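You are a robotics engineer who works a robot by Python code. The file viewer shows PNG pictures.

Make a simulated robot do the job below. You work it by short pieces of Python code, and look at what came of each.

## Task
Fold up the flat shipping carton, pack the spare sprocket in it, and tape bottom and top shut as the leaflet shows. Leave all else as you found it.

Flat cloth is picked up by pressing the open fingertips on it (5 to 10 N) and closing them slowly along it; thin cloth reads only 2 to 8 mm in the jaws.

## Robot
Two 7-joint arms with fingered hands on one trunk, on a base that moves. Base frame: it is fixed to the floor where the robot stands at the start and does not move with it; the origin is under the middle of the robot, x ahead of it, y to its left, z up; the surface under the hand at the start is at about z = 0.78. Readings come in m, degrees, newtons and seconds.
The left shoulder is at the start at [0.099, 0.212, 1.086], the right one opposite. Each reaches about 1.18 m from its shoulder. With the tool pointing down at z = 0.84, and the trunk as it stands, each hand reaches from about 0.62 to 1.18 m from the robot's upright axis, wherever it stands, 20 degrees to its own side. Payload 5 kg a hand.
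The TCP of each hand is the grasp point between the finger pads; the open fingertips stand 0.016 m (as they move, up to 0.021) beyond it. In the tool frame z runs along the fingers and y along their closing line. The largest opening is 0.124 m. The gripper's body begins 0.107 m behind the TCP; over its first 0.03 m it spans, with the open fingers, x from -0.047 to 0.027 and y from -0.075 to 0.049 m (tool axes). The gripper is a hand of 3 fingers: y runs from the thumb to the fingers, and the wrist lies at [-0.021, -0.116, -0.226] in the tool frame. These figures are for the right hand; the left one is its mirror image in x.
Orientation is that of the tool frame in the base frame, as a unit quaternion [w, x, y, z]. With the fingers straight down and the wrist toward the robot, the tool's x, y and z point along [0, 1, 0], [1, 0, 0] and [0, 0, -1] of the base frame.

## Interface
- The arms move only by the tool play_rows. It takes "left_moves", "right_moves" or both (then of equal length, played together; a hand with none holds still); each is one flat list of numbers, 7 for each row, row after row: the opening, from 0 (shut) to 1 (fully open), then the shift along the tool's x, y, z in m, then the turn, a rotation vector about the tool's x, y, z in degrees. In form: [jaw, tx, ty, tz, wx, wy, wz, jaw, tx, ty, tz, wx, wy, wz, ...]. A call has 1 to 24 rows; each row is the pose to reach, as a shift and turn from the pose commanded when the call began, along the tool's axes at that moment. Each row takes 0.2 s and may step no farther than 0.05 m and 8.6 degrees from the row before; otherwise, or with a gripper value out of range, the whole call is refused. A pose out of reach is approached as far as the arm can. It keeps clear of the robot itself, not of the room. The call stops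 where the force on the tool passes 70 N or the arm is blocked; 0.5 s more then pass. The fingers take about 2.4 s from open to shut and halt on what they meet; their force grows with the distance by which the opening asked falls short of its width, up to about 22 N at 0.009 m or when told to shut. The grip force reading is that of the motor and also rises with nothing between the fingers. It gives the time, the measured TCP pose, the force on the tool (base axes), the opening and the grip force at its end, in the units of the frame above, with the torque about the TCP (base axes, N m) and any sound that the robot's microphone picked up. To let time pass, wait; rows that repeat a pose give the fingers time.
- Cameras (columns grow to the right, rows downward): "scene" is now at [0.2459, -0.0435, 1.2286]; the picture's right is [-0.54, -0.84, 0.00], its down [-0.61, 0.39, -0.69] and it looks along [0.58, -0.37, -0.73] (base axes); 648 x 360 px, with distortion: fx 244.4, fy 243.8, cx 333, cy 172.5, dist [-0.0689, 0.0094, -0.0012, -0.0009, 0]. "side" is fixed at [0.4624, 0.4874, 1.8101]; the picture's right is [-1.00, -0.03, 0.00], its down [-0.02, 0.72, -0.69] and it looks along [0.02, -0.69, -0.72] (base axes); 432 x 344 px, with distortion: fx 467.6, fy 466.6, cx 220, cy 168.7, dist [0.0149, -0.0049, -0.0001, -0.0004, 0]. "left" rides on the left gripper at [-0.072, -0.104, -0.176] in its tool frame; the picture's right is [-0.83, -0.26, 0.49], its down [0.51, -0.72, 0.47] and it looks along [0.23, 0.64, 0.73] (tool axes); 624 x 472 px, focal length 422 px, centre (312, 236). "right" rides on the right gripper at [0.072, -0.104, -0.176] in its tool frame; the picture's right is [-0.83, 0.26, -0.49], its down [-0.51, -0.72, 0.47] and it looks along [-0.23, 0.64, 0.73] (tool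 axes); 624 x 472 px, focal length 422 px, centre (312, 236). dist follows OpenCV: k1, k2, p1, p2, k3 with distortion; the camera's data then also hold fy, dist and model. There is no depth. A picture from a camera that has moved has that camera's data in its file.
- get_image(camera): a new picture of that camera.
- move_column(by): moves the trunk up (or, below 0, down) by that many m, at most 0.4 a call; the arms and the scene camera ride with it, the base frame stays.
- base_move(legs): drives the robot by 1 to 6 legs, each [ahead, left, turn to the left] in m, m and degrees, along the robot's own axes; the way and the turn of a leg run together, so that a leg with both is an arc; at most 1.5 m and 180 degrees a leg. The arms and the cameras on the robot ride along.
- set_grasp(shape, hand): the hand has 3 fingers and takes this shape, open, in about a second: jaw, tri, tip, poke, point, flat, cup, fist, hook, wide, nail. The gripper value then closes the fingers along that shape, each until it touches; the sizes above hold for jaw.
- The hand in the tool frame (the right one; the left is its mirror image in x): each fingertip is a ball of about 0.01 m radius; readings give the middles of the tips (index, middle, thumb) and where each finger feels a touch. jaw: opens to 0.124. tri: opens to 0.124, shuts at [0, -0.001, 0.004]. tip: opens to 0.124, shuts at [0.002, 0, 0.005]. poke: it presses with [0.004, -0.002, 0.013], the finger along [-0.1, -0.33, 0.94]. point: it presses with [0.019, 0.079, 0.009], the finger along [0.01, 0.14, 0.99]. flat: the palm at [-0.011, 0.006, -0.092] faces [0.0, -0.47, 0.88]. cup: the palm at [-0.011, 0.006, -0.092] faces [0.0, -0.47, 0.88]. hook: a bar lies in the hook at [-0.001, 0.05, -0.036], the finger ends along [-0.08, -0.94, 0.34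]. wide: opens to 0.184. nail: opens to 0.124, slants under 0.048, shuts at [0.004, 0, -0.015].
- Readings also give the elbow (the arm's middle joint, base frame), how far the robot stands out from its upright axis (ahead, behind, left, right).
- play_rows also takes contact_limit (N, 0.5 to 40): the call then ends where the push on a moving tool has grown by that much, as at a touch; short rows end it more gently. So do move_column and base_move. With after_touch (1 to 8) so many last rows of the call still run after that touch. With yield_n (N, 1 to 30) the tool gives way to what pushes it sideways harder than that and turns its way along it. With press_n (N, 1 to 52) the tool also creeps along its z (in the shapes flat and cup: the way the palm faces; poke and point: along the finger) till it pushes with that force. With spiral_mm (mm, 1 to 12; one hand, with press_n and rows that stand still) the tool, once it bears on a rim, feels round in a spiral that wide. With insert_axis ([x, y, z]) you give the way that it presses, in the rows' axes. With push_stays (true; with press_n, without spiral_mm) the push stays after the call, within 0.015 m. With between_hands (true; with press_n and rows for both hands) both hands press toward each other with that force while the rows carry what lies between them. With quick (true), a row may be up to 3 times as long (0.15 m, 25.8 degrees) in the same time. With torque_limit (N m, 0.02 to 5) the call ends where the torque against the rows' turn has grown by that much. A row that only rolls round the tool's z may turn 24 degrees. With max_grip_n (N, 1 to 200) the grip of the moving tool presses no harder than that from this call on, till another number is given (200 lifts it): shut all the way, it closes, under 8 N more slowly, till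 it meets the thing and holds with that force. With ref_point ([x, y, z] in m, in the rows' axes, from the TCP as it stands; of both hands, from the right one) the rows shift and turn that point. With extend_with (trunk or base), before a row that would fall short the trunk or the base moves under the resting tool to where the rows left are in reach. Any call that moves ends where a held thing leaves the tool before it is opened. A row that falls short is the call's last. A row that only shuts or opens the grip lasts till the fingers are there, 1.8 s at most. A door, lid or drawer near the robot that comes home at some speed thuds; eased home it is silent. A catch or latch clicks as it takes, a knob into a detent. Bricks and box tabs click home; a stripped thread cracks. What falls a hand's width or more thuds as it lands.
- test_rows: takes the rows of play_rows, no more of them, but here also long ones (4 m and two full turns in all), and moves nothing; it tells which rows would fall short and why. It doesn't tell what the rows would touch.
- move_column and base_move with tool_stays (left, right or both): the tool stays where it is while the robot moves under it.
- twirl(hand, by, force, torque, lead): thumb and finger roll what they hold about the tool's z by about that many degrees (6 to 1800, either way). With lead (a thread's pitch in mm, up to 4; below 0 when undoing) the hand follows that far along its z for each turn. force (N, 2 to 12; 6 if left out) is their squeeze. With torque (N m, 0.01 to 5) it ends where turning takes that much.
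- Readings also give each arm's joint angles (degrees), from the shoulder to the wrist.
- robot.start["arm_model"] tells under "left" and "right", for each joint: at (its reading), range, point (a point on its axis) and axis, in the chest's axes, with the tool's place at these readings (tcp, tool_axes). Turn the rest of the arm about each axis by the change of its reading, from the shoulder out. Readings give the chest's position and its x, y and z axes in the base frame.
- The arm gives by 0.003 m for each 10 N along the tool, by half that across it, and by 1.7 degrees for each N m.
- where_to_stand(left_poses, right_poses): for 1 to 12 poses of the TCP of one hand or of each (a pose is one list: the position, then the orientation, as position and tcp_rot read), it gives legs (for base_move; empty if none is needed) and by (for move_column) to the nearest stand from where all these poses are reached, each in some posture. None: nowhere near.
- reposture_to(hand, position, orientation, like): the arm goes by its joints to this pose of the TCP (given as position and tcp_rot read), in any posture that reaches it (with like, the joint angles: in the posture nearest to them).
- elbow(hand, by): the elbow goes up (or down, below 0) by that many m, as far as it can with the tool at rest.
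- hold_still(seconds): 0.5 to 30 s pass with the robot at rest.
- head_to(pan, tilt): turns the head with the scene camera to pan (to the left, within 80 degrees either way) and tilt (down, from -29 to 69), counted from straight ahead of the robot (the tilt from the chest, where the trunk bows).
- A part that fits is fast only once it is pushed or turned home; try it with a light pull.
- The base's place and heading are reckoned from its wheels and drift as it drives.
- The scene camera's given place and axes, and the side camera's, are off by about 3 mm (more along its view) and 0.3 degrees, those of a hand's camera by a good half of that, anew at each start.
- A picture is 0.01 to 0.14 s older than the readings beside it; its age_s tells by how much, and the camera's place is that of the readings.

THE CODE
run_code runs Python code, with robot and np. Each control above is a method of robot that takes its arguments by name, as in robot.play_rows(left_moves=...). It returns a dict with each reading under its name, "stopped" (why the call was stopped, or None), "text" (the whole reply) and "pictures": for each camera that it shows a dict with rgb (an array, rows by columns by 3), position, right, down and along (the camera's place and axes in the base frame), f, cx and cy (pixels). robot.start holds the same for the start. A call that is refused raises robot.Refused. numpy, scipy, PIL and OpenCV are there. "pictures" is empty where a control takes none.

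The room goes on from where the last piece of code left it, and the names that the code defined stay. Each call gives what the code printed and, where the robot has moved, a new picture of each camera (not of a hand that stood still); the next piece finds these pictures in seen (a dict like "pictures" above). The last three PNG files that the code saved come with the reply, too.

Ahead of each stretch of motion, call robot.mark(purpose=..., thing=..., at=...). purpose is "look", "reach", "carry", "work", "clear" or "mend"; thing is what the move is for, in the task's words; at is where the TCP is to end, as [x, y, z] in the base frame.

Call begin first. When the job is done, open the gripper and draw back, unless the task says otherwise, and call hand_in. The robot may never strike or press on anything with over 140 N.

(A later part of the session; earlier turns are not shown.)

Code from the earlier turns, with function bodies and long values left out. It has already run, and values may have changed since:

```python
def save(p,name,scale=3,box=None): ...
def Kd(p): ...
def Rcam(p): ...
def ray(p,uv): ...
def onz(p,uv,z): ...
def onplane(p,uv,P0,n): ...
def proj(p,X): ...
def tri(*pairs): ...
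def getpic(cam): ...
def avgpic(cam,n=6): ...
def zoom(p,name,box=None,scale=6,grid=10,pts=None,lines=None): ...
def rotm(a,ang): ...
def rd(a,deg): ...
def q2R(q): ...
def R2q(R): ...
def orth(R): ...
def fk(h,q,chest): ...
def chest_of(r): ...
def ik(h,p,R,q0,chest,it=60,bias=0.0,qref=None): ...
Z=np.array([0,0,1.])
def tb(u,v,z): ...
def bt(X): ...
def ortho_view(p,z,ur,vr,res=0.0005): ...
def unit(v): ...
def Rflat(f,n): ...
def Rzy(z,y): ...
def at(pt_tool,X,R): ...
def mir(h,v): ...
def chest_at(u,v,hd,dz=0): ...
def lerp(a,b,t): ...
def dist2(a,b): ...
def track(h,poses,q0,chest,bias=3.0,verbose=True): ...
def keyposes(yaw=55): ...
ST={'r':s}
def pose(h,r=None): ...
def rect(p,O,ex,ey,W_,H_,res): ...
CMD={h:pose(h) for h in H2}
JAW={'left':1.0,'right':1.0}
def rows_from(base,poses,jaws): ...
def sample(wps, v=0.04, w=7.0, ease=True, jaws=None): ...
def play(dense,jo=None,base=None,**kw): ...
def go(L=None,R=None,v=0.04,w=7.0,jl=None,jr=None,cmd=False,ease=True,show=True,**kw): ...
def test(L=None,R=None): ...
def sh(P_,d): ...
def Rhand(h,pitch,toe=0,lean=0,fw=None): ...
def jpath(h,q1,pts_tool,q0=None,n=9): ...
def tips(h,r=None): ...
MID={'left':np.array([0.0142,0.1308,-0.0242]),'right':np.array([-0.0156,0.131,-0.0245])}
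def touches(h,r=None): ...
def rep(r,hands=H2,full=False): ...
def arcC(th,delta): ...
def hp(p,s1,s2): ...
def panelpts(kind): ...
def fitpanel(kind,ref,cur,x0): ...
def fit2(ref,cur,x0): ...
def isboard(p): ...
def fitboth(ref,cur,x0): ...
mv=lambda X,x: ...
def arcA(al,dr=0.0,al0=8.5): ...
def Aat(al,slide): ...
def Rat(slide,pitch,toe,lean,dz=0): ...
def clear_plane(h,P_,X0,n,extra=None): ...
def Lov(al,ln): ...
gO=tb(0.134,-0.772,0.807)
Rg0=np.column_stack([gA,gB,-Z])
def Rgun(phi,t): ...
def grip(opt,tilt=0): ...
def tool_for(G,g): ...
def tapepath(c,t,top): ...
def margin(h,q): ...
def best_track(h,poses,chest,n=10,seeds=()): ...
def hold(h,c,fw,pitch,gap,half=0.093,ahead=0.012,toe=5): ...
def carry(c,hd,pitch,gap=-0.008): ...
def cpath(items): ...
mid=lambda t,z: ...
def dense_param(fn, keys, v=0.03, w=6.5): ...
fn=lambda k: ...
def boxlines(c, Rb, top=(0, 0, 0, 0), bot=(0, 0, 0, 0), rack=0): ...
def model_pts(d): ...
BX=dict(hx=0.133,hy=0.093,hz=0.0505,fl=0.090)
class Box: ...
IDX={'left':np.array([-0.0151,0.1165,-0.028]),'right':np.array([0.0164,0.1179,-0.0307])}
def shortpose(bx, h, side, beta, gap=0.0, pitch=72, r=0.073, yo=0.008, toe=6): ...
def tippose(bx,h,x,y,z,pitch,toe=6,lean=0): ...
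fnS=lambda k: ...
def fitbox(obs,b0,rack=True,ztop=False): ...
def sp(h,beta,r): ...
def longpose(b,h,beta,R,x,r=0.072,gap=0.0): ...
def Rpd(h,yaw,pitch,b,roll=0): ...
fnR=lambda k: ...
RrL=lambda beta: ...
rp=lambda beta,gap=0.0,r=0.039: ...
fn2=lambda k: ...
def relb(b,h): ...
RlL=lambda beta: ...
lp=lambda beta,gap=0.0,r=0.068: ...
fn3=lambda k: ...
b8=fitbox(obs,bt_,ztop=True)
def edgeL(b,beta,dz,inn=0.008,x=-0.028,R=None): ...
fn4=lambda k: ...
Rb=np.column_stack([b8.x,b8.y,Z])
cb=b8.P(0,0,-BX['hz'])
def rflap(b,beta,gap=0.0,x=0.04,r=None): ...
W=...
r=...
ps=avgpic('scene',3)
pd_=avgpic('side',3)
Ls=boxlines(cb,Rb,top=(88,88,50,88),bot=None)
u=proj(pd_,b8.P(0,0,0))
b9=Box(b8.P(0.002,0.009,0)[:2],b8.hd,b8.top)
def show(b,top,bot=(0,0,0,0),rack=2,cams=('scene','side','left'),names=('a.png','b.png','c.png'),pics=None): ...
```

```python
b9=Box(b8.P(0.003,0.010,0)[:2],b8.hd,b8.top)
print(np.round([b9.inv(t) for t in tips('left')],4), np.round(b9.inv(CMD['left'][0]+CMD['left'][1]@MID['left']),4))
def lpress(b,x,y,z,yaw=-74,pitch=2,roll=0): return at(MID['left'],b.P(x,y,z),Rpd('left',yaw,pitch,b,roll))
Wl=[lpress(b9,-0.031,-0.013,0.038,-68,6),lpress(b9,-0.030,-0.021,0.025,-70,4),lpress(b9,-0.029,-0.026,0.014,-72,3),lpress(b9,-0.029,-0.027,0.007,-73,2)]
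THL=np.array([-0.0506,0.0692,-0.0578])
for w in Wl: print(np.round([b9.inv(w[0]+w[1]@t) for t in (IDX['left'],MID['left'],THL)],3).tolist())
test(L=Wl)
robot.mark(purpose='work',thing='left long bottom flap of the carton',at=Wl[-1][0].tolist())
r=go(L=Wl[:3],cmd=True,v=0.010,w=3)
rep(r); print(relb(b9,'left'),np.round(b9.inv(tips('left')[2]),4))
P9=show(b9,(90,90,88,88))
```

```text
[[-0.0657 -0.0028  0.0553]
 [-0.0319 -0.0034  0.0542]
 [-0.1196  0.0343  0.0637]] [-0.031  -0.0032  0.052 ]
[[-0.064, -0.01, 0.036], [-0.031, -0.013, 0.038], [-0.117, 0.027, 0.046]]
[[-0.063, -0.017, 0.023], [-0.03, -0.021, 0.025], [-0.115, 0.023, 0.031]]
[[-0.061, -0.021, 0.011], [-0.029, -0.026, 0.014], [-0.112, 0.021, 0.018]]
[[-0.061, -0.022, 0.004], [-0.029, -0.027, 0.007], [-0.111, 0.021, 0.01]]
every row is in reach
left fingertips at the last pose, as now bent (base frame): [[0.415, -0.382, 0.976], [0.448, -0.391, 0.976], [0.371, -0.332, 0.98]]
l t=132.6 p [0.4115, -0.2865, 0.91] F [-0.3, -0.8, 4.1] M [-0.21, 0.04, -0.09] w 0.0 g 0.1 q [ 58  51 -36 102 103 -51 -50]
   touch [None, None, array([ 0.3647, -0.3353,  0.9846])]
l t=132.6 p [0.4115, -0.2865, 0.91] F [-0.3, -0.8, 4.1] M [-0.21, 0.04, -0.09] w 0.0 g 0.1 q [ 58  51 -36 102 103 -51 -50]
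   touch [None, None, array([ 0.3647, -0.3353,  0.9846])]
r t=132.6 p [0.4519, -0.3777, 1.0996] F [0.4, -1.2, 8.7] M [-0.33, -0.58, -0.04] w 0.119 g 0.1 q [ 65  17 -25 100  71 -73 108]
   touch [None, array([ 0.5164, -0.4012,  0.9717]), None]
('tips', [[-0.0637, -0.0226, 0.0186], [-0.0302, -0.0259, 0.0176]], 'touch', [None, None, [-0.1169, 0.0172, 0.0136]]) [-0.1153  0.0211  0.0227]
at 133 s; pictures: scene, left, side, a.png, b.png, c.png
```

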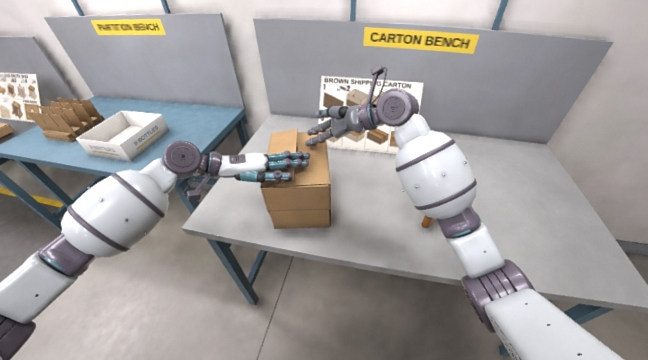

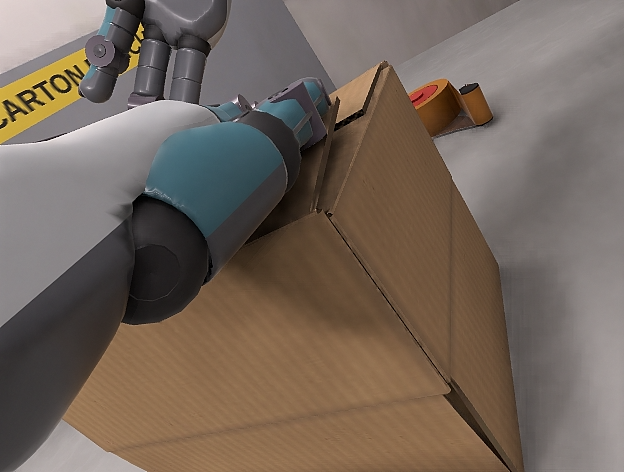

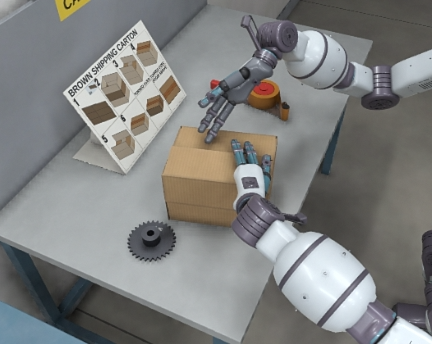

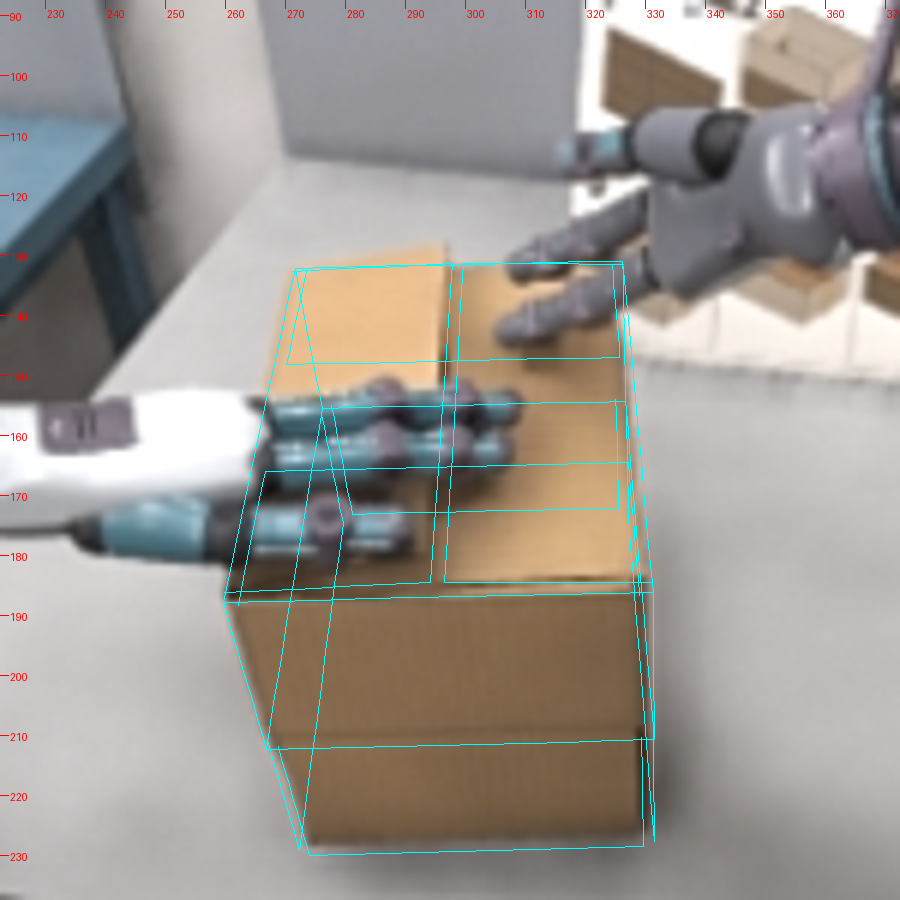

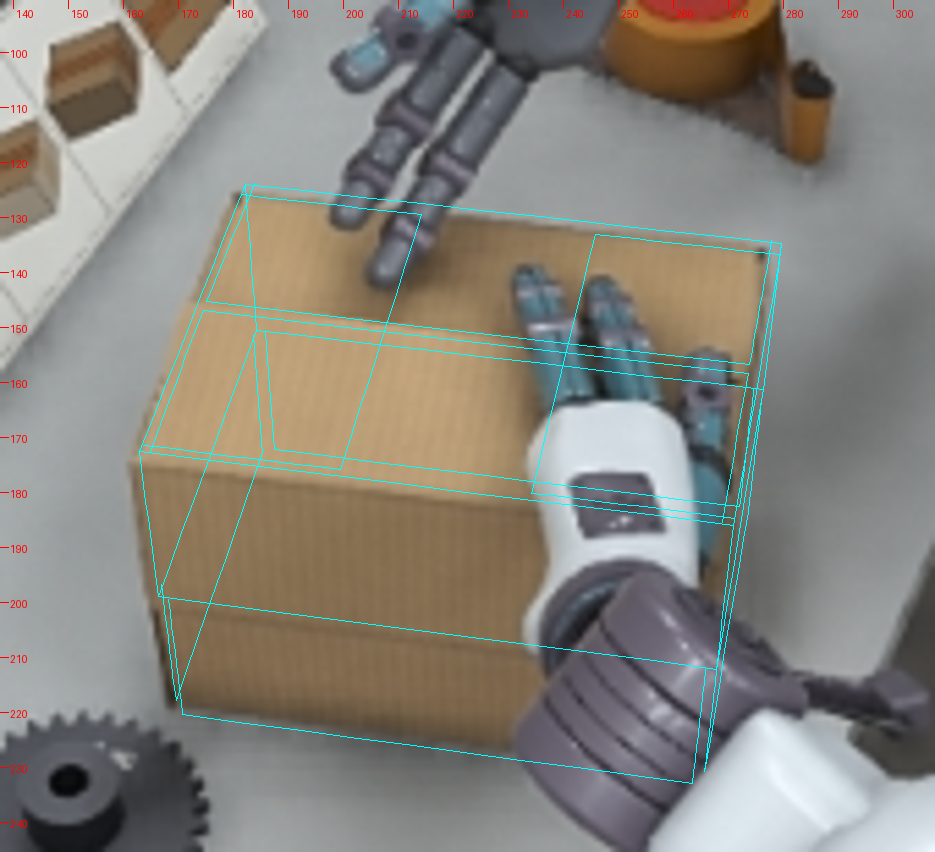

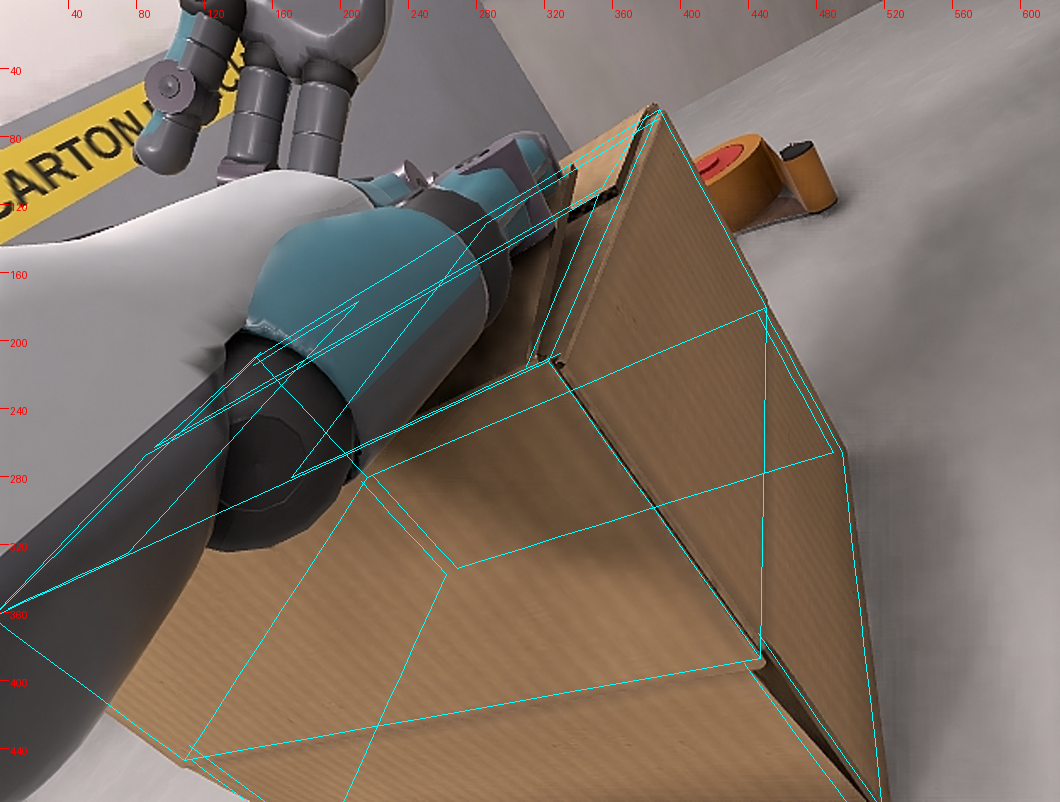

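```python
ch=chest_of(ST['r'])
def grip2(tilt,a=0.195,w=0.004): return np.array([a,0.034,w]),rd([0,1,0],tilt)
def gunat(b,x,z,phi,y=0.0): return (b.P(x,y,z),Rgun(phi,-b.x))
G0=(gO,Rg0)
for tilt in (-20,-10,0,10,20):
    g=grip2(tilt)
    T0_=tool_for(G0,g)
    path=[sh(T0_,[0,0,0.08]),T0_,sh(T0_,[0,0,0.15])]+[tool_for(G,g) for G in (gunat(b9,0.16,0.05,110),gunat(b9,0.145,-0.06,115),gunat(b9,0.145,0.012,100),gunat(b9,0,0.014,65),gunat(b9,-0.145,0.012,40),gunat(b9,-0.145,-0.06,30),gunat(b9,-0.145,-0.06,65))]
    res=best_track('right',path,ch,n=0,seeds=([93,31,-77,61,45,-106,130],[70,-2,9,61,-46,-106,85],[75,15,-30,65,10,-105,110]))
    print('tilt',tilt,'toolz',np.round(T0_[1][:,2],2))
    for x in res[:2]:
        print('  ',x[0],x[1]); 
        for q in x[2]: print('      ',q)
```

```text
tilt -20 toolz [-0.31  0.14 -0.94]
   0.556 -2
       [ 109   25 -102   45   74 -111  115]
       [ 103   21 -102   37   73 -105  113]
       [ 117   26 -110   49   82 -112  115]
       [110   2 -52  24 101 -57  39]
       [108  -5 -46   5 101 -58  26]
       [113  -6 -38   4 101 -60  13]
       [105  -5 -15   4 111 -81 -39]
       [  86  -11    5    4  120 -107  -85]
       [  73  -10  -32    4  162 -113 -107]
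       [ 92  -7  17   4  89 -94 -53]
   0.556 -2
       [  87   -9   35   45  -77 -110   69]
       [  86   -8   39   37  -76 -104   76]
       [  93  -13   45   49  -89 -109   63]
       [106 -11  19  24  33 -70  33]
       [107  -8  17   5  38 -61  25]
       [113  -7  19   4  44 -62  13]
       [105  -6  21   4  75 -82 -39]
       [  86  -11   19    4  106 -107  -85]
       [  73  -10  -32    4  162 -113 -107]
       [ 92  -7  17   4  89 -94 -53]
tilt -10 toolz [-0.16  0.07 -0.98]
   0.0 -6
       [  80   -9   26   58  -67 -109   70]
       [  78   -9   29   52  -67 -102   76]
       [  86  -14   34   61  -79 -108   64]
       [ 98 -10   8  34  48 -67  40]
       [ 95  -8   4  25  55 -62  34]
       [ 85  -5  -6  55  60 -62  41]
       [ 55  11 -20 109  67 -42  35]
       [ 34  24 -26 133  85 -20  -1]
       [ 20  13 -19 125 114 -36 -50]
       [ 39  21 -25 127  60 -33  41]
   0.0 -5
       [ 107   31  -94   58   65 -110  125]
       [ 102   28  -97   52   65 -103  126]
       [ 116   32 -103   61   75 -110  126]
       [104   5 -48  34 102 -50  45]
       [ 99   1 -44  25 101 -52  37]
       [ 93  12 -44  55  93 -43  47]
       [ 68  31 -43 109  65 -19  56]
       [ 46  39 -42 133  46  -1  44]
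       [ 47  45 -58 125  38  22  39]
       [ 44  29 -32 127  54 -24  52]
tilt 0 toolz [ 0.  0. -1.]
   0.0 -7
       [  73   -7   16   68  -57 -108   75]
       [  70   -8   19   64  -57 -101   80]
       [  79  -12   24   71  -69 -107   68]
       [ 93  -8   2  40  60 -61  45]
       [ 89  -6  -3  33  67 -57  39]
       [ 82  -3 -11  57  71 -54  42]
       [ 54  10 -20 105  82 -37  25]
       [ 30  12 -18 127 103 -36 -18]
       [ 21   5 -13 119 117 -51 -48]
       [ 38  21 -26 122  81 -26  25]
   0.0 -5
       [ 101   35  -84   69   54 -110  133]
       [  97   33  -87   64   53 -103  134]
       [ 112   37  -95   71   64 -110  135]
       [ 98   6 -43  40 102 -44  48]
       [ 93   3 -39  33 102 -46  41]
       [ 88  10 -38  57  96 -39  44]
       [ 60  22 -33 105  91 -22  27]
       [ 31  16 -21 127 106 -31 -20]
       [ 21   7 -15 119 119 -50 -49]
       [ 40  24 -28 122  82 -22  27]
tilt 10 toolz [ 0.16 -0.07 -0.98]
   0.0 -10
       [  67   -7   13   77  -54 -104   80]
       [ 64  -7  15  72 -53 -98  85]
       [  72  -10   18   79  -61 -105   73]
       [ 88  -7  -4  45  70 -53  48]
       [ 85  -5  -7  38  78 -50  42]
       [ 79  -2 -13  57  82 -46  41]
       [ 52   6 -17 101  97 -38  13]
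       [ 29   4 -14 122 112 -47 -23]
       [ 23   1 -11 113 122 -61 -46]
       [ 34  13 -21 118 101 -31   7]
   0.0 -5
       [  97   39  -80   77   46 -108  140]
       [  93   37  -82   72   44 -102  142]
       [ 106   40  -86   79   53 -110  141]
       [ 92   5 -37  45 102 -39  49]
       [ 87   2 -32  38 103 -41  42]
       [ 83   6 -30  57  99 -37  41]
       [ 54  10 -21 101 102 -33  11]
       [ 30   5 -15 122 113 -46 -23]
       [ 24   2 -12 113 122 -61 -46]
       [ 35  13 -21 118 101 -31   7]
tilt 20 toolz [ 0.31 -0.14 -0.94]
   0.0 -13
       [ 62  -6  10  84 -50 -99  86]
       [ 59  -6  10  79 -49 -93  92]
       [  67   -8   12   87  -55 -102   80]
       [ 84  -6  -7  48  80 -44  49]
       [ 81  -5 -10  41  88 -43  41]
       [ 77  -3 -13  57  92 -40  37]
       [ 51   0 -13  96 109 -42   4]
       [ 30   0 -12 116 120 -55 -25]
       [ 26  -1 -11 107 127 -70 -44]
       [ 32   5 -17 113 113 -39  -2]
   0.0 -5
       [  62   10  -10   84  -29 -110  100]
       [  58    7   -6   79  -32 -102  102]
       [  66   -2    5   87  -47 -107   84]
       [ 84  -6  -7  48  80 -44  49]
       [ 81  -5 -10  41  88 -43  41]
       [ 77  -3 -13  57  92 -40  37]
       [ 51   0 -13  96 109 -42   4]
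       [ 30   0 -12 116 120 -55 -25]
       [ 26  -1 -11 107 127 -70 -44]
       [ 32   5 -17 113 113 -39  -2]
at 133 s; pictures: none, as the robot has not moved
```

```python
Lh=lpress(b9,-0.029,-0.027,-0.002,-73,1.5)
robot.mark(purpose='work',thing='long bottom flaps of the carton',at=Lh[0].tolist())
r=go(L=[Lh],cmd=True,v=0.006)
rep(r); print(relb(b9,'left'),np.round(b9.inv(tips('left')[2]),4))
if r['left_wrist_force'][2]<24:
    R1=sh(CMD['right'],Z*0.03-b9.y*0.005); R2=sh(CMD['right'],Z*0.06-b9.y*0.07-b9.x*0.01)
    robot.mark(purpose='clear',thing='right long bottom flap of the carton',at=R2[0].tolist())
    r=go(R=[R1,R2],cmd=True,v=0.035)
    rep(r); print(relb(b9,'left'),np.round(b9.inv(tips('left')[2]),4))
P9=show(b9,(90,90,90,90))
```

```text
l t=134.3 p [0.4144, -0.2892, 0.8997] F [1.3, -1.7, 22.0] M [-0.03, 0.68, -0.22] w 0.1191 g 0.1 q [ 57  50 -36  99 105 -52 -53]
   touch [array([ 0.4134, -0.3813,  0.9738]), array([ 0.4464, -0.392 ,  0.9745]), array([ 0.379 , -0.2617,  0.9734])]
l t=134.3 p [0.4144, -0.2892, 0.8997] F [1.3, -1.7, 22.0] M [-0.03, 0.68, -0.22] w 0.1191 g 0.1 q [ 57  50 -36  99 105 -52 -53]
   touch [array([ 0.4134, -0.3813,  0.9738]), array([ 0.4464, -0.392 ,  0.9745]), array([ 0.379 , -0.2617,  0.9734])]
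r t=134.3 p [0.4511, -0.3785, 1.1009] F [0.8, -1.4, 10.3] M [-0.2, -0.65, 0.02] w 0.119 g 0.0 q [ 65  17 -25 100  72 -73 108]
   touch [None, array([ 0.5159, -0.4017,  0.9728]), None]
('tips', [[-0.0626, -0.0223, 0.0109], [-0.0282, -0.0282, 0.0103]], 'touch', [[-0.0624, -0.0217, 0.0028], [-0.0282, -0.0278, 0.0035], [-0.1127, 0.0921, 0.0024]]) [-0.109   0.0223  0.013 ]
r t=136.5 p [0.4332, -0.4469, 1.1565] F [-0.2, 0.5, 0.1] M [0.0, 0.01, 0.01] w 0.119 g 0.0 q [ 68  22 -20 102  78 -79 110]
l t=136.5 p [0.4149, -0.2894, 0.9001] F [0.5, -1.9, 22.2] M [-0.22, 0.53, -0.22] w 0.1191 g 0.0 q [ 57  50 -36  99 106 -52 -54]
   touch [array([ 0.4135, -0.3821,  0.9741]), array([ 0.448 , -0.3905,  0.9734]), array([ 0.3798, -0.2611,  0.9738])]
r t=136.5 p [0.4332, -0.4469, 1.1565] F [-0.2, 0.5, 0.1] M [0.0, 0.01, 0.01] w 0.119 g 0.0 q [ 68  22 -20 102  78 -79 110]
('tips', [[-0.0621, -0.0228, 0.011], [-0.0274, -0.0264, 0.0106]], 'touch', [[-0.0622, -0.0225, 0.0031], [-0.0269, -0.0261, 0.0024], [-0.112, 0.0928, 0.0028]]) [-0.1103  0.0218  0.0132]
at 136 s; pictures: scene, right, left, side, a.png, b.png, c.png
```

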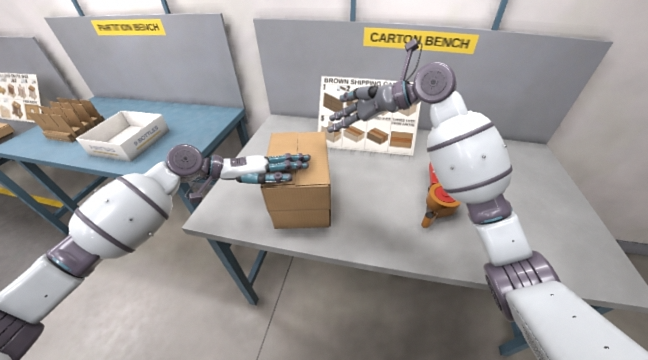

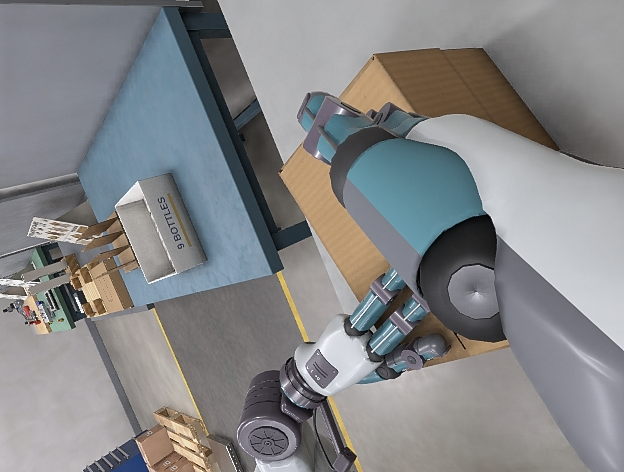

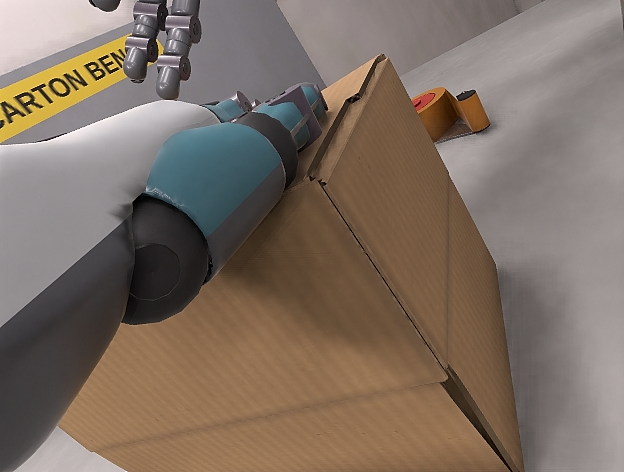

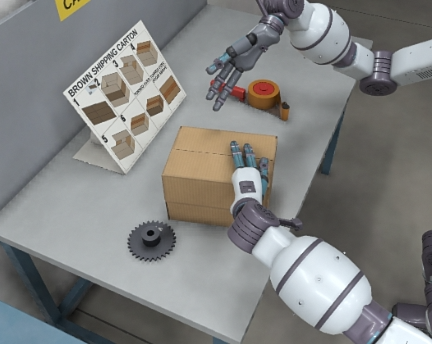

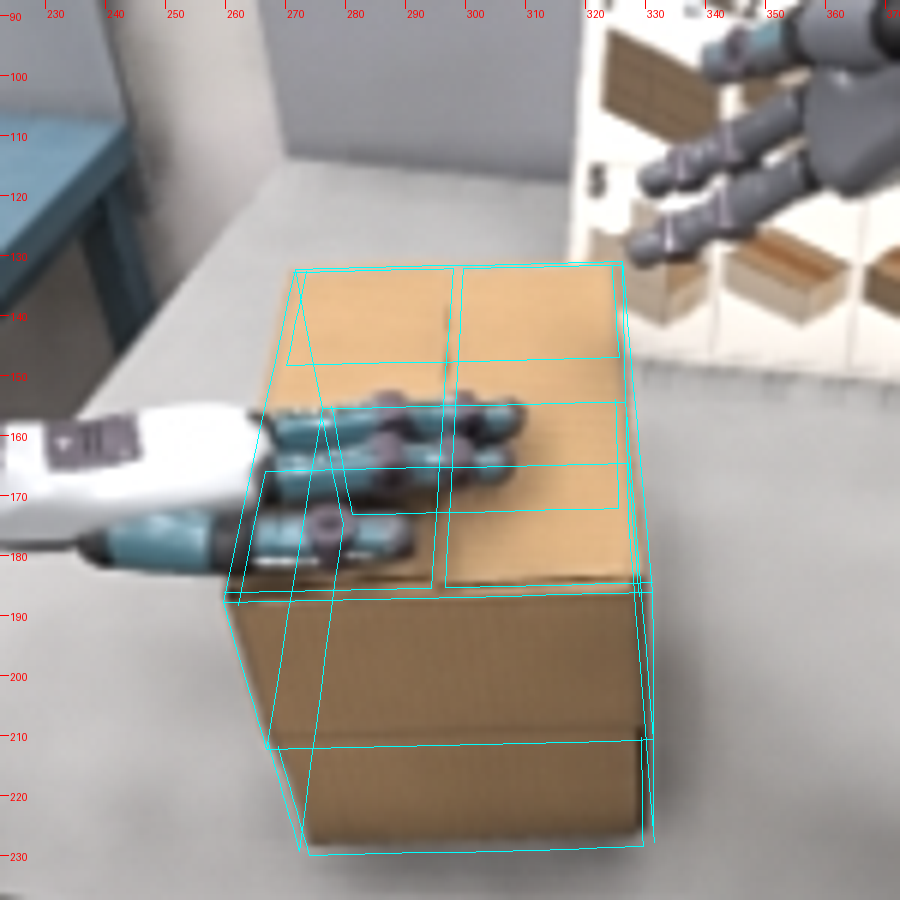

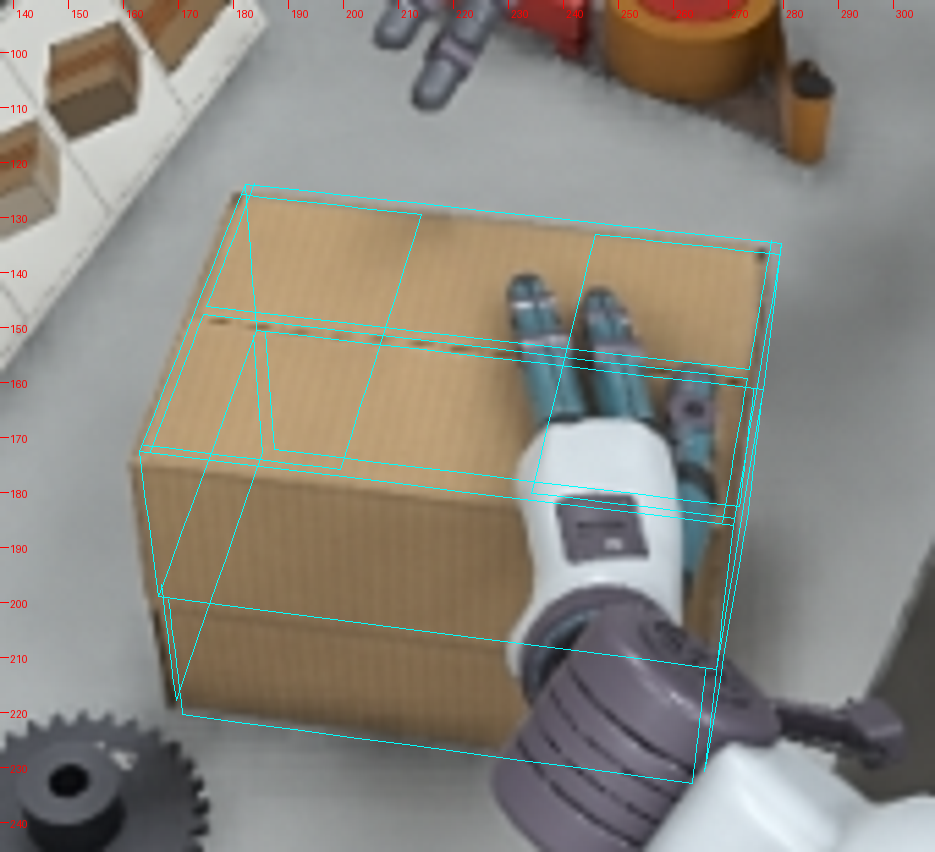

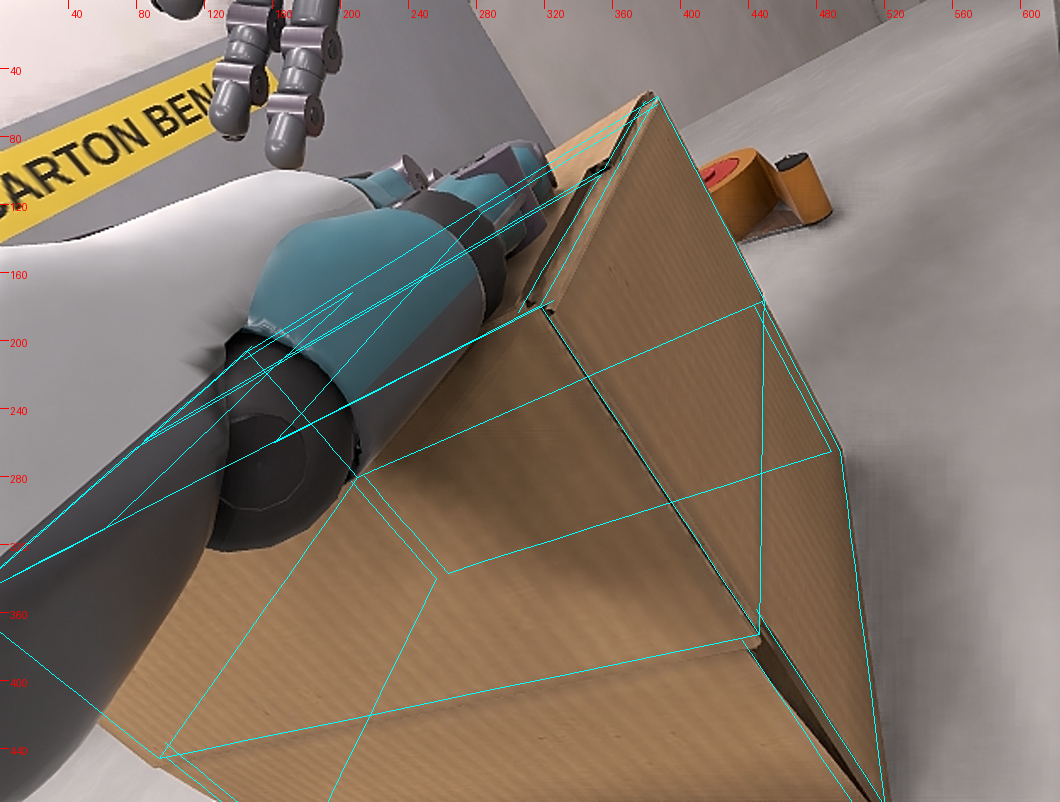

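```python
gg=grip2(10,a=0.200,w=0.004)
TG=tool_for(G0,gg); PRE=sh(TG,Z*0.085-TG[1][:,2]*0.0)
print(TG[0],bt(TG[0]),dist2(pose('right'),PRE))
cur=pose('right')
mid=lerp(cur,PRE,0.6); mid=(mid[0]+Z*0.05,mid[1])
W=[mid,PRE]
d_,_=sample({'right':[cur]+W},0.045,8)
print(len(d_['right']))
test(R=W+[TG])
o=track('right',d_['right'][1::2]+[TG],np.array(ST['r']['right_joint angles']),chest_of(ST['r']))
CAMR=np.array([0.072,-0.104,-0.176])
q1,ep,er,_=ik('right',*PRE,[67,-7,13,77,-54,-104,80],chest_of(ST['r']),bias=3); print(np.round(q1),ep,er)
jpath('right',q1,[np.zeros(3),CAMR])
print(bt(b9.P(0.133,-0.093,0)),bt(b9.P(-0.133,-0.093,0)))
```

```text
[ 0.4408 -0.847   0.803 ] [ 0.3315 -0.8185  0.803 ] (np.float64(0.48193877234549665), np.float64(103.11206211812762))
14
every row is in reach
right fingertips at the last pose, as now bent (base frame): [[0.399, -0.959, 0.835], [0.367, -0.957, 0.824], [0.447, -0.926, 0.869]]
r [ 72.  29. -24. 103.  75. -83. 117.] err 0.000 elbow [-0.11 -0.95  0.99] wrist [ 0.15 -0.71  1.26]
r [ 78.  36. -32. 103.  72. -88. 124.] err 0.000 elbow [-0.1  -1.    1.04] wrist [ 0.16 -0.73  1.29]
r [ 84.  41. -41. 101.  68. -94. 129.] err 0.000 elbow [-0.09 -1.03  1.09] wrist [ 0.16 -0.73  1.29]
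r [ 90.  44. -51.  98.  63. -99. 133.] err 0.000 elbow [-0.08 -1.04  1.13] wrist [ 0.18 -0.73  1.28]
r [  95.   44.  -63.   93.   57. -104.  136.] err 0.000 elbow [-0.07 -1.04  1.15] wrist [ 0.21 -0.71  1.25]
r [  98.   42.  -73.   85.   51. -107.  138.] err 0.000 elbow [-0.06 -1.02  1.16] wrist [ 0.25 -0.7   1.18]
r [  98.   38.  -81.   76.   46. -108.  140.] err 0.000 elbow [-0.05 -0.99  1.15] wrist [ 0.28 -0.7   1.11]
r [  93.   36.  -83.   71.   44. -102.  142.] err 0.000 elbow [-0.05 -0.98  1.11] wrist [ 0.28 -0.7   1.02]
[  69.   -8.   15.   76.  -56. -103.   79.] 7.067683571684565e-06 0.0013720961982046668
0.00 [array([ 0.18, -0.45,  1.16]), array([ 0.22, -0.62,  1.27])] wrist [ 0.16 -0.69  1.23] elb [-0.12 -0.9   0.95]
0.12 [array([ 0.25, -0.48,  1.13]), array([ 0.25, -0.64,  1.28])] wrist [ 0.18 -0.7   1.23] elb [-0.12 -0.87  0.95]
0.25 [array([ 0.31, -0.52,  1.1 ]), array([ 0.28, -0.65,  1.27])] wrist [ 0.2  -0.71  1.23] elb [-0.11 -0.85  0.94]
0.38 [array([ 0.37, -0.57,  1.07]), array([ 0.3 , -0.67,  1.25])] wrist [ 0.21 -0.71  1.22] elb [-0.11 -0.82  0.94]
0.50 [array([ 0.4 , -0.63,  1.03]), array([ 0.33, -0.68,  1.23])] wrist [ 0.23 -0.72  1.2 ] elb [-0.12 -0.79  0.94]
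0.62 [array([ 0.41, -0.69,  0.99]), array([ 0.35, -0.69,  1.2 ])] wrist [ 0.25 -0.72  1.19] elb [-0.12 -0.76  0.94]
0.75 [array([ 0.4 , -0.74,  0.95]), array([ 0.37, -0.71,  1.16])] wrist [ 0.26 -0.72  1.16] elb [-0.12 -0.73  0.94]
0.88 [array([ 0.37, -0.79,  0.92]), array([ 0.38, -0.71,  1.12])] wrist [ 0.27 -0.71  1.14] elb [-0.13 -0.71  0.94]
1.00 [array([ 0.33, -0.82,  0.89]), array([ 0.38, -0.72,  1.07])] wrist [ 0.28 -0.7   1.11] elb [-0.13 -0.68  0.94]
[ 0.3426 -0.4183  0.971 ] [ 0.0841 -0.4808  0.971 ]
at 136 s; pictures: scene, side
```

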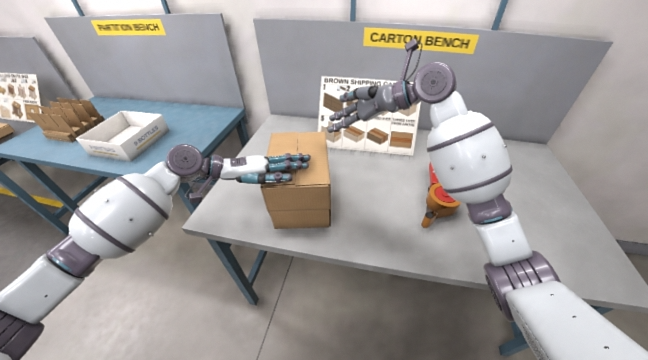

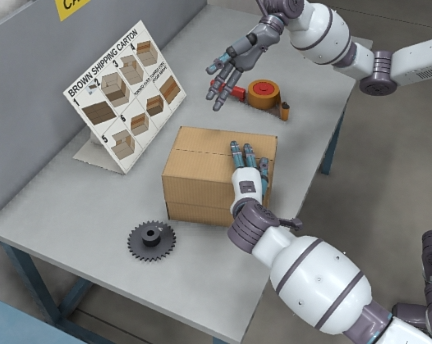

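```python
def camof(h,P_):
    s=1 if h=='right' else -1
    p,R=P_; return dict(position=p+R@np.array([0.072*s,-0.104,-0.176]),right=R@unit([-0.83,0.26*s,-0.49*s]),down=R@unit([-0.51*s,-0.72,0.47]),along=R@unit([-0.23*s,0.64,0.73]),f=422.,cx=312.,cy=236.)
def projc(c,X):
    d=np.atleast_2d(X)-c['position']; z=d@c['along']; return np.round(np.c_[312+422*(d@c['right'])/z,236+422*(d@c['down'])/z])
gp=lambda a,b,w=0: gO+Rg0@np.array([a,b,w])
VIEW=(TG[0]+Z*0.15-Rg0[:,0]*0.05-Rg0[:,1]*0.055, lerp(cur,PRE,0.86)[1])
for P_ in (d_['right'][8],d_['right'][9],d_['right'][10],VIEW,PRE):
    print(np.round(bt(P_[0]),3),projc(camof('right',P_),[gp(0,0),gp(0.105,0.0585),gp(0.2,0.034),gp(0.29,0.034)]).tolist())
```

```text
[ 0.278 -0.691  1.03 ] [[459.0, 331.0], [413.0, 225.0], [330.0, 186.0], [266.0, 134.0]]
[ 0.29  -0.719  1.004] [[448.0, 372.0], [391.0, 262.0], [302.0, 226.0], [231.0, 175.0]]
[ 0.302 -0.747  0.974] [[450.0, 416.0], [379.0, 299.0], [281.0, 266.0], [199.0, 215.0]]
[ 0.285 -0.76   0.953] [[435.0, 428.0], [354.0, 307.0], [248.0, 276.0], [157.0, 223.0]]
[ 0.331 -0.819  0.888] [[537.0, 543.0], [404.0, 394.0], [271.0, 374.0], [139.0, 318.0]]
at 136 s; pictures: none, as the robot has not moved
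```

```python
robot.mark(purpose='reach',thing='tape gun',at=TG[0].tolist())
r=robot.set_grasp(shape='jaw',hand='right'); rep(r); JAW['right']=1.0
VIEW=(tb(0.302,-0.757,0.955),lerp(cur,PRE,0.86)[1])
mid=lerp(cur,VIEW,0.55); mid=(mid[0]+Z*0.035,mid[1])
r=go(R=[mid,VIEW],v=0.045,w=8,jr=[0.8,0.6]); rep(r)
pg=avgpic('right',4)
th=np.linspace(0,2*np.pi,40)
def gunlines(G):
    f=lambda a,b,w: G[0]+G[1]@np.array([a,b,w]); L=[]
    for w in (-0.024,0.024):
        L.append([f(0.105+0.055*np.cos(t),0.0585+0.055*np.sin(t),w) for t in th]); L.append([f(0.012*np.cos(t),0.012*np.sin(t),w) for t in th])
    for w in (-0.021,0.017): L.append([f(0.164,0.024,w),f(0.29,0.024,w),f(0.29,0.044,w),f(0.164,0.044,w),f(0.164,0.024,w)])
    L.append([f(0.0125,0.0233,-0.026),f(0.0125,0.0233,0.026)])
    return L
zoom(pg,'a.png',(100,160,560,472),2.6,20,lines=gunlines(G0))
zoom(pg,'b.png',(100,160,560,472),2.6,20)
```

```text
l t=137.4 p [0.4129, -0.2894, 0.8998] F [-2.8, 0.2, 21.7] M [-0.25, 0.29, 0.01] w 0.0 g 0.0 q [ 57  50 -36 100 105 -51 -53]
   touch [array([ 0.4129, -0.3819,  0.9735]), array([ 0.4458, -0.391 ,  0.9734]), array([ 0.3795, -0.2624,  0.9735])]
r t=137.4 p [0.4331, -0.4466, 1.1577] F [-0.1, -0.5, 0.4] M [0.01, 0.01, 0.01] w 0.1198 g 0.1 q [ 68  22 -20 102  78 -79 110]
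r t=141.3 p [0.4363, -0.7779, 0.9534] F [0.4, -0.3, -0.5] M [-0.06, -0.02, -0.05] w 0.075 g 0.0 q [  90   40  -61   88   45 -112  135]
l t=141.3 p [0.4152, -0.2898, 0.8993] F [-2.1, 0.3, 22.7] M [-0.26, 0.29, 0.17] w 0.0 g 0.0 q [ 57  50 -36  99 106 -51 -53]
   touch [array([ 0.4143, -0.3827,  0.9727]), array([ 0.4475, -0.3911,  0.9724]), array([ 0.3809, -0.2608,  0.9727])]
r t=141.3 p [0.4363, -0.7779, 0.9534] F [0.4, -0.3, -0.5] M [-0.06, -0.02, -0.05] w 0.075 g 0.0 q [  90   40  -61   88   45 -112  135]
at 141 s; pictures: scene, right, left, side, a.png, b.png
```

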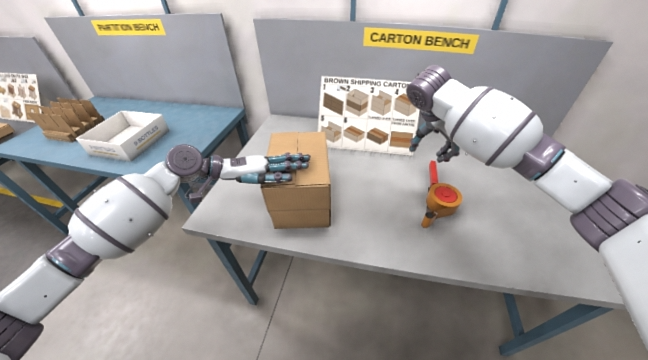

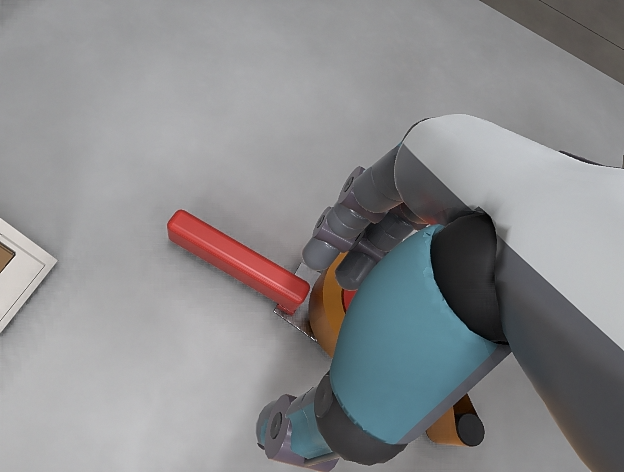

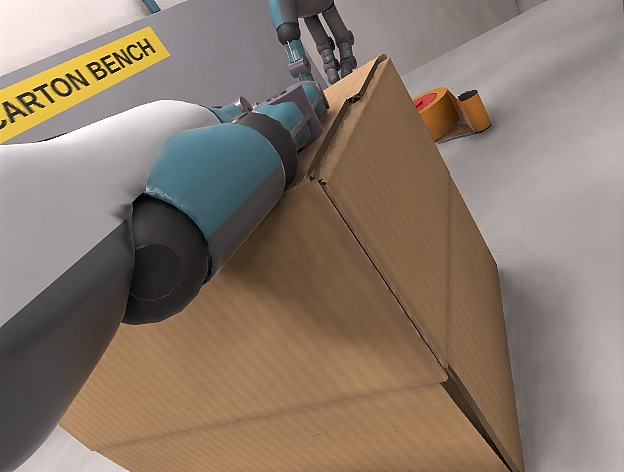

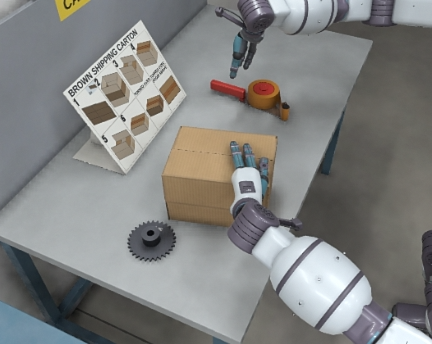

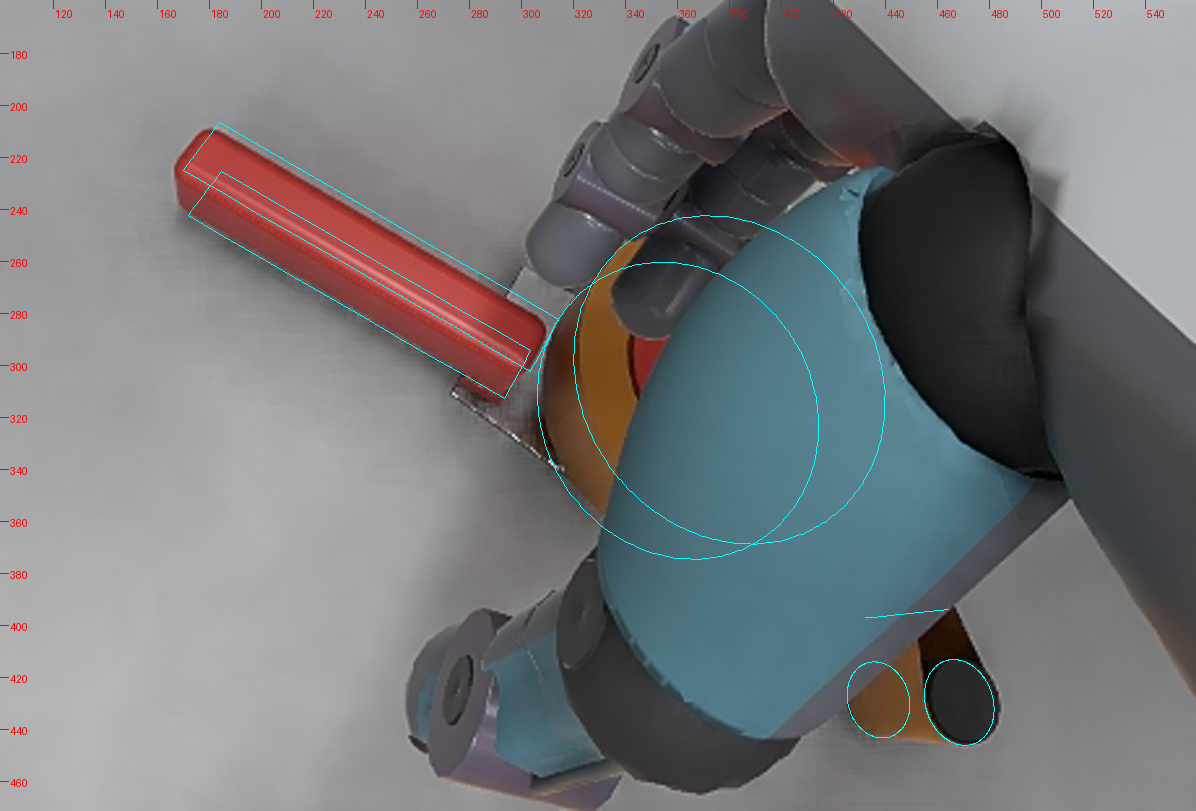

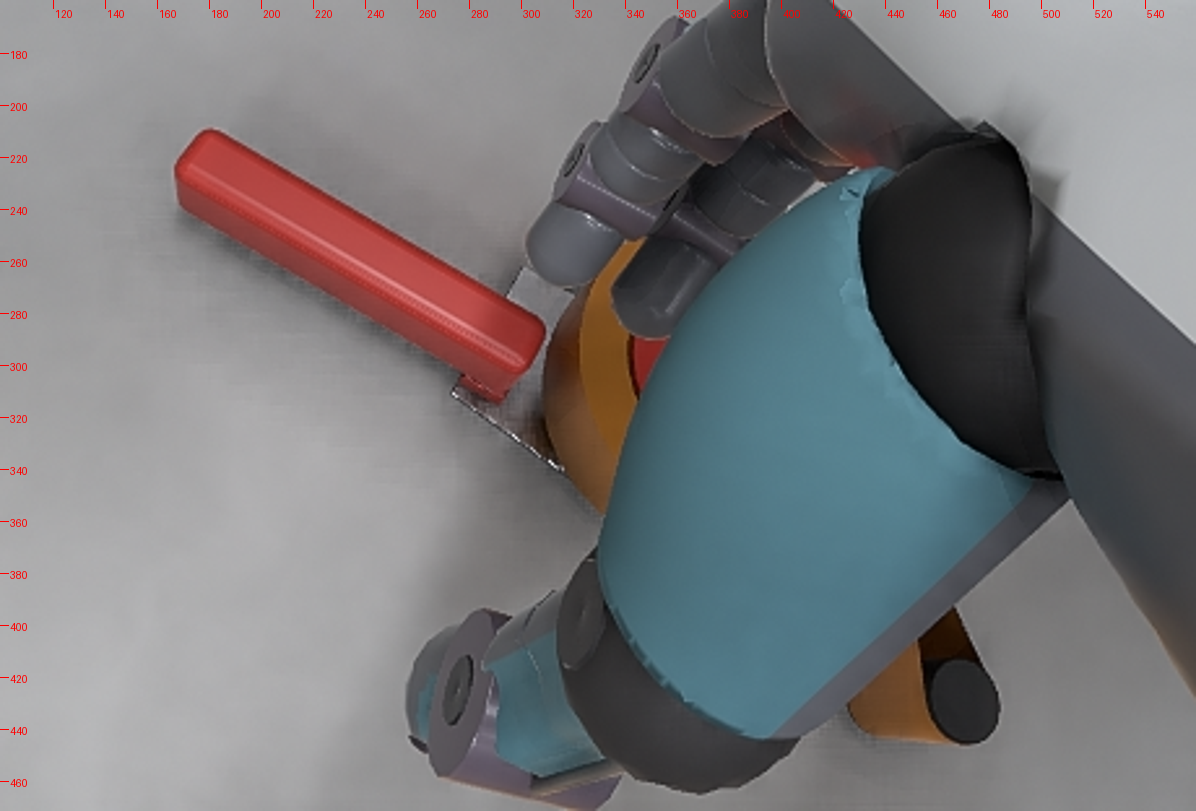

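```python
for uv in [(172.5,216),(303.5,291)]:
    X=onz(pg,uv,0.826); print(np.round(Rg0.T@(X-gO),4))
gg=grip2(10,a=0.199,w=0.002); gg=(gg[0]+[0,-0.001,0],gg[1])
TG=tool_for(G0,gg); PRE=sh(TG,Z*0.055)
r=go(R=[PRE,TG],v=0.03,w=6,jr=[0.5,0.5],cmd=True); rep(r)
print(np.round([Rg0.T@(t-gO) for t in tips('right')],4))
```

```text
[ 0.2934  0.0325 -0.019 ]
[ 0.1684  0.0332 -0.019 ]
r t=143.9 p [0.4391, -0.8455, 0.8037] F [0.2, 0.5, 1.2] M [0.0, 0.05, 0.0] w 0.0622 g 0.0 q [  86   35  -70   72   35 -106  137]
   touch [None, array([ 0.4052, -0.8739,  0.7847]), None]
l t=143.9 p [0.4132, -0.2897, 0.8998] F [-1.1, -0.2, 21.3] M [-0.26, 0.37, 0.11] w 0.0 g 0.1 q [ 57  50 -36  99 105 -51 -53]
   touch [array([ 0.4132, -0.3826,  0.9736]), array([ 0.4465, -0.3915,  0.9733]), array([ 0.3782, -0.2623,  0.9736])]
r t=143.9 p [0.4391, -0.8455, 0.8037] F [0.2, 0.5, 1.2] M [0.0, 0.05, 0.0] w 0.0622 g 0.0 q [  86   35  -70   72   35 -106  137]
   touch [None, array([ 0.4052, -0.8739,  0.7847]), None]
[[ 0.2068  0.0734  0.0076]
 [ 0.1825  0.0743  0.0108]
 [ 0.1989 -0.0095  0.0075]]
at 144 s; pictures: scene, right, side
```

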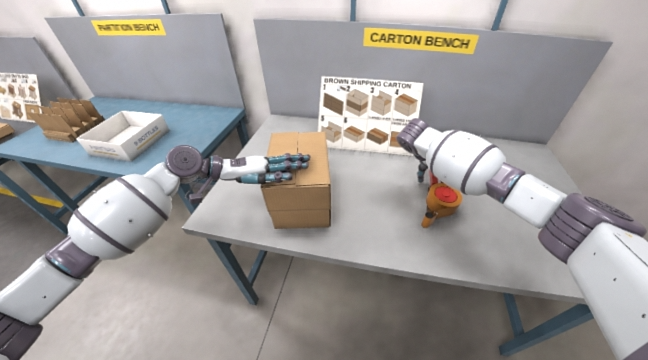

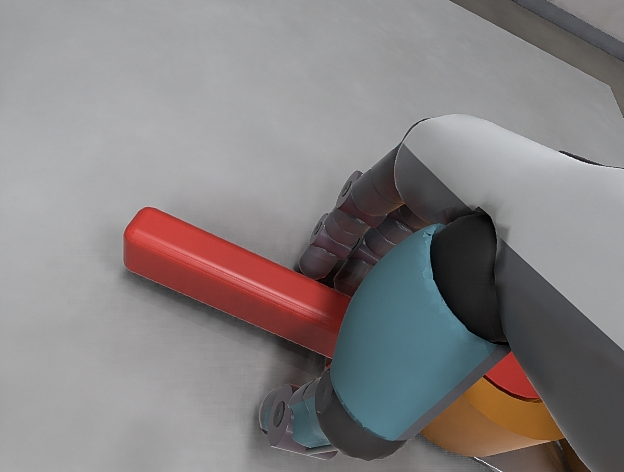

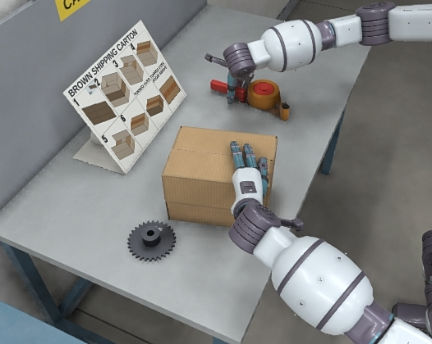

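```python
TG2=sh(TG,Z*0.005)
r=play({'right':[TG2,TG2,TG2,TG2]},{'right':[0.45,0.0,0.0,0.0]},base={'right':CMD['right']},max_grip_n=200); rep(r,('right',))
print(np.round([Rg0.T@(t-gO) for t in tips('right')],4)); print([None if t is None else np.round(Rg0.T@(t-gO),4) for t in touches('right')])
pg2=avgpic('right',3); zoom(pg2,'a.png',(100,160,624,472),2.2,20,lines=gunlines(G0))
ps=avgpic('scene',3); u=proj(ps,gp(0.12,0.03)); zoom(ps,'b.png',(u[0]-45,u[1]-50,u[0]+45,u[1]+45),8,10,lines=gunlines(G0))
```

```text
r t=147.0 p [0.4383, -0.8464, 0.8078] F [0.5, -0.4, -0.1] M [-0.04, -0.01, 0.05] w 0.0182 g 21.8 q [  87   35  -70   72   35 -106  137]
   touch [array([ 0.4415, -0.8595,  0.8059]), array([ 0.4201, -0.85  ,  0.8011]), array([ 0.4431, -0.8364,  0.8043])]
   left_mean force [-1.14, -0.03, 21.78]
   right_mean force [0.44, -0.12, 0.2]
[[0.2059 0.051  0.0011]
 [0.182  0.0531 0.0061]
 [0.1979 0.0156 0.0016]]
[array([0.2059, 0.045 , 0.0011]), array([0.1825, 0.0454, 0.0059]), array([0.1976, 0.0234, 0.0027])]
at 147 s; pictures: scene, right, left, side, a.png, b.png
```

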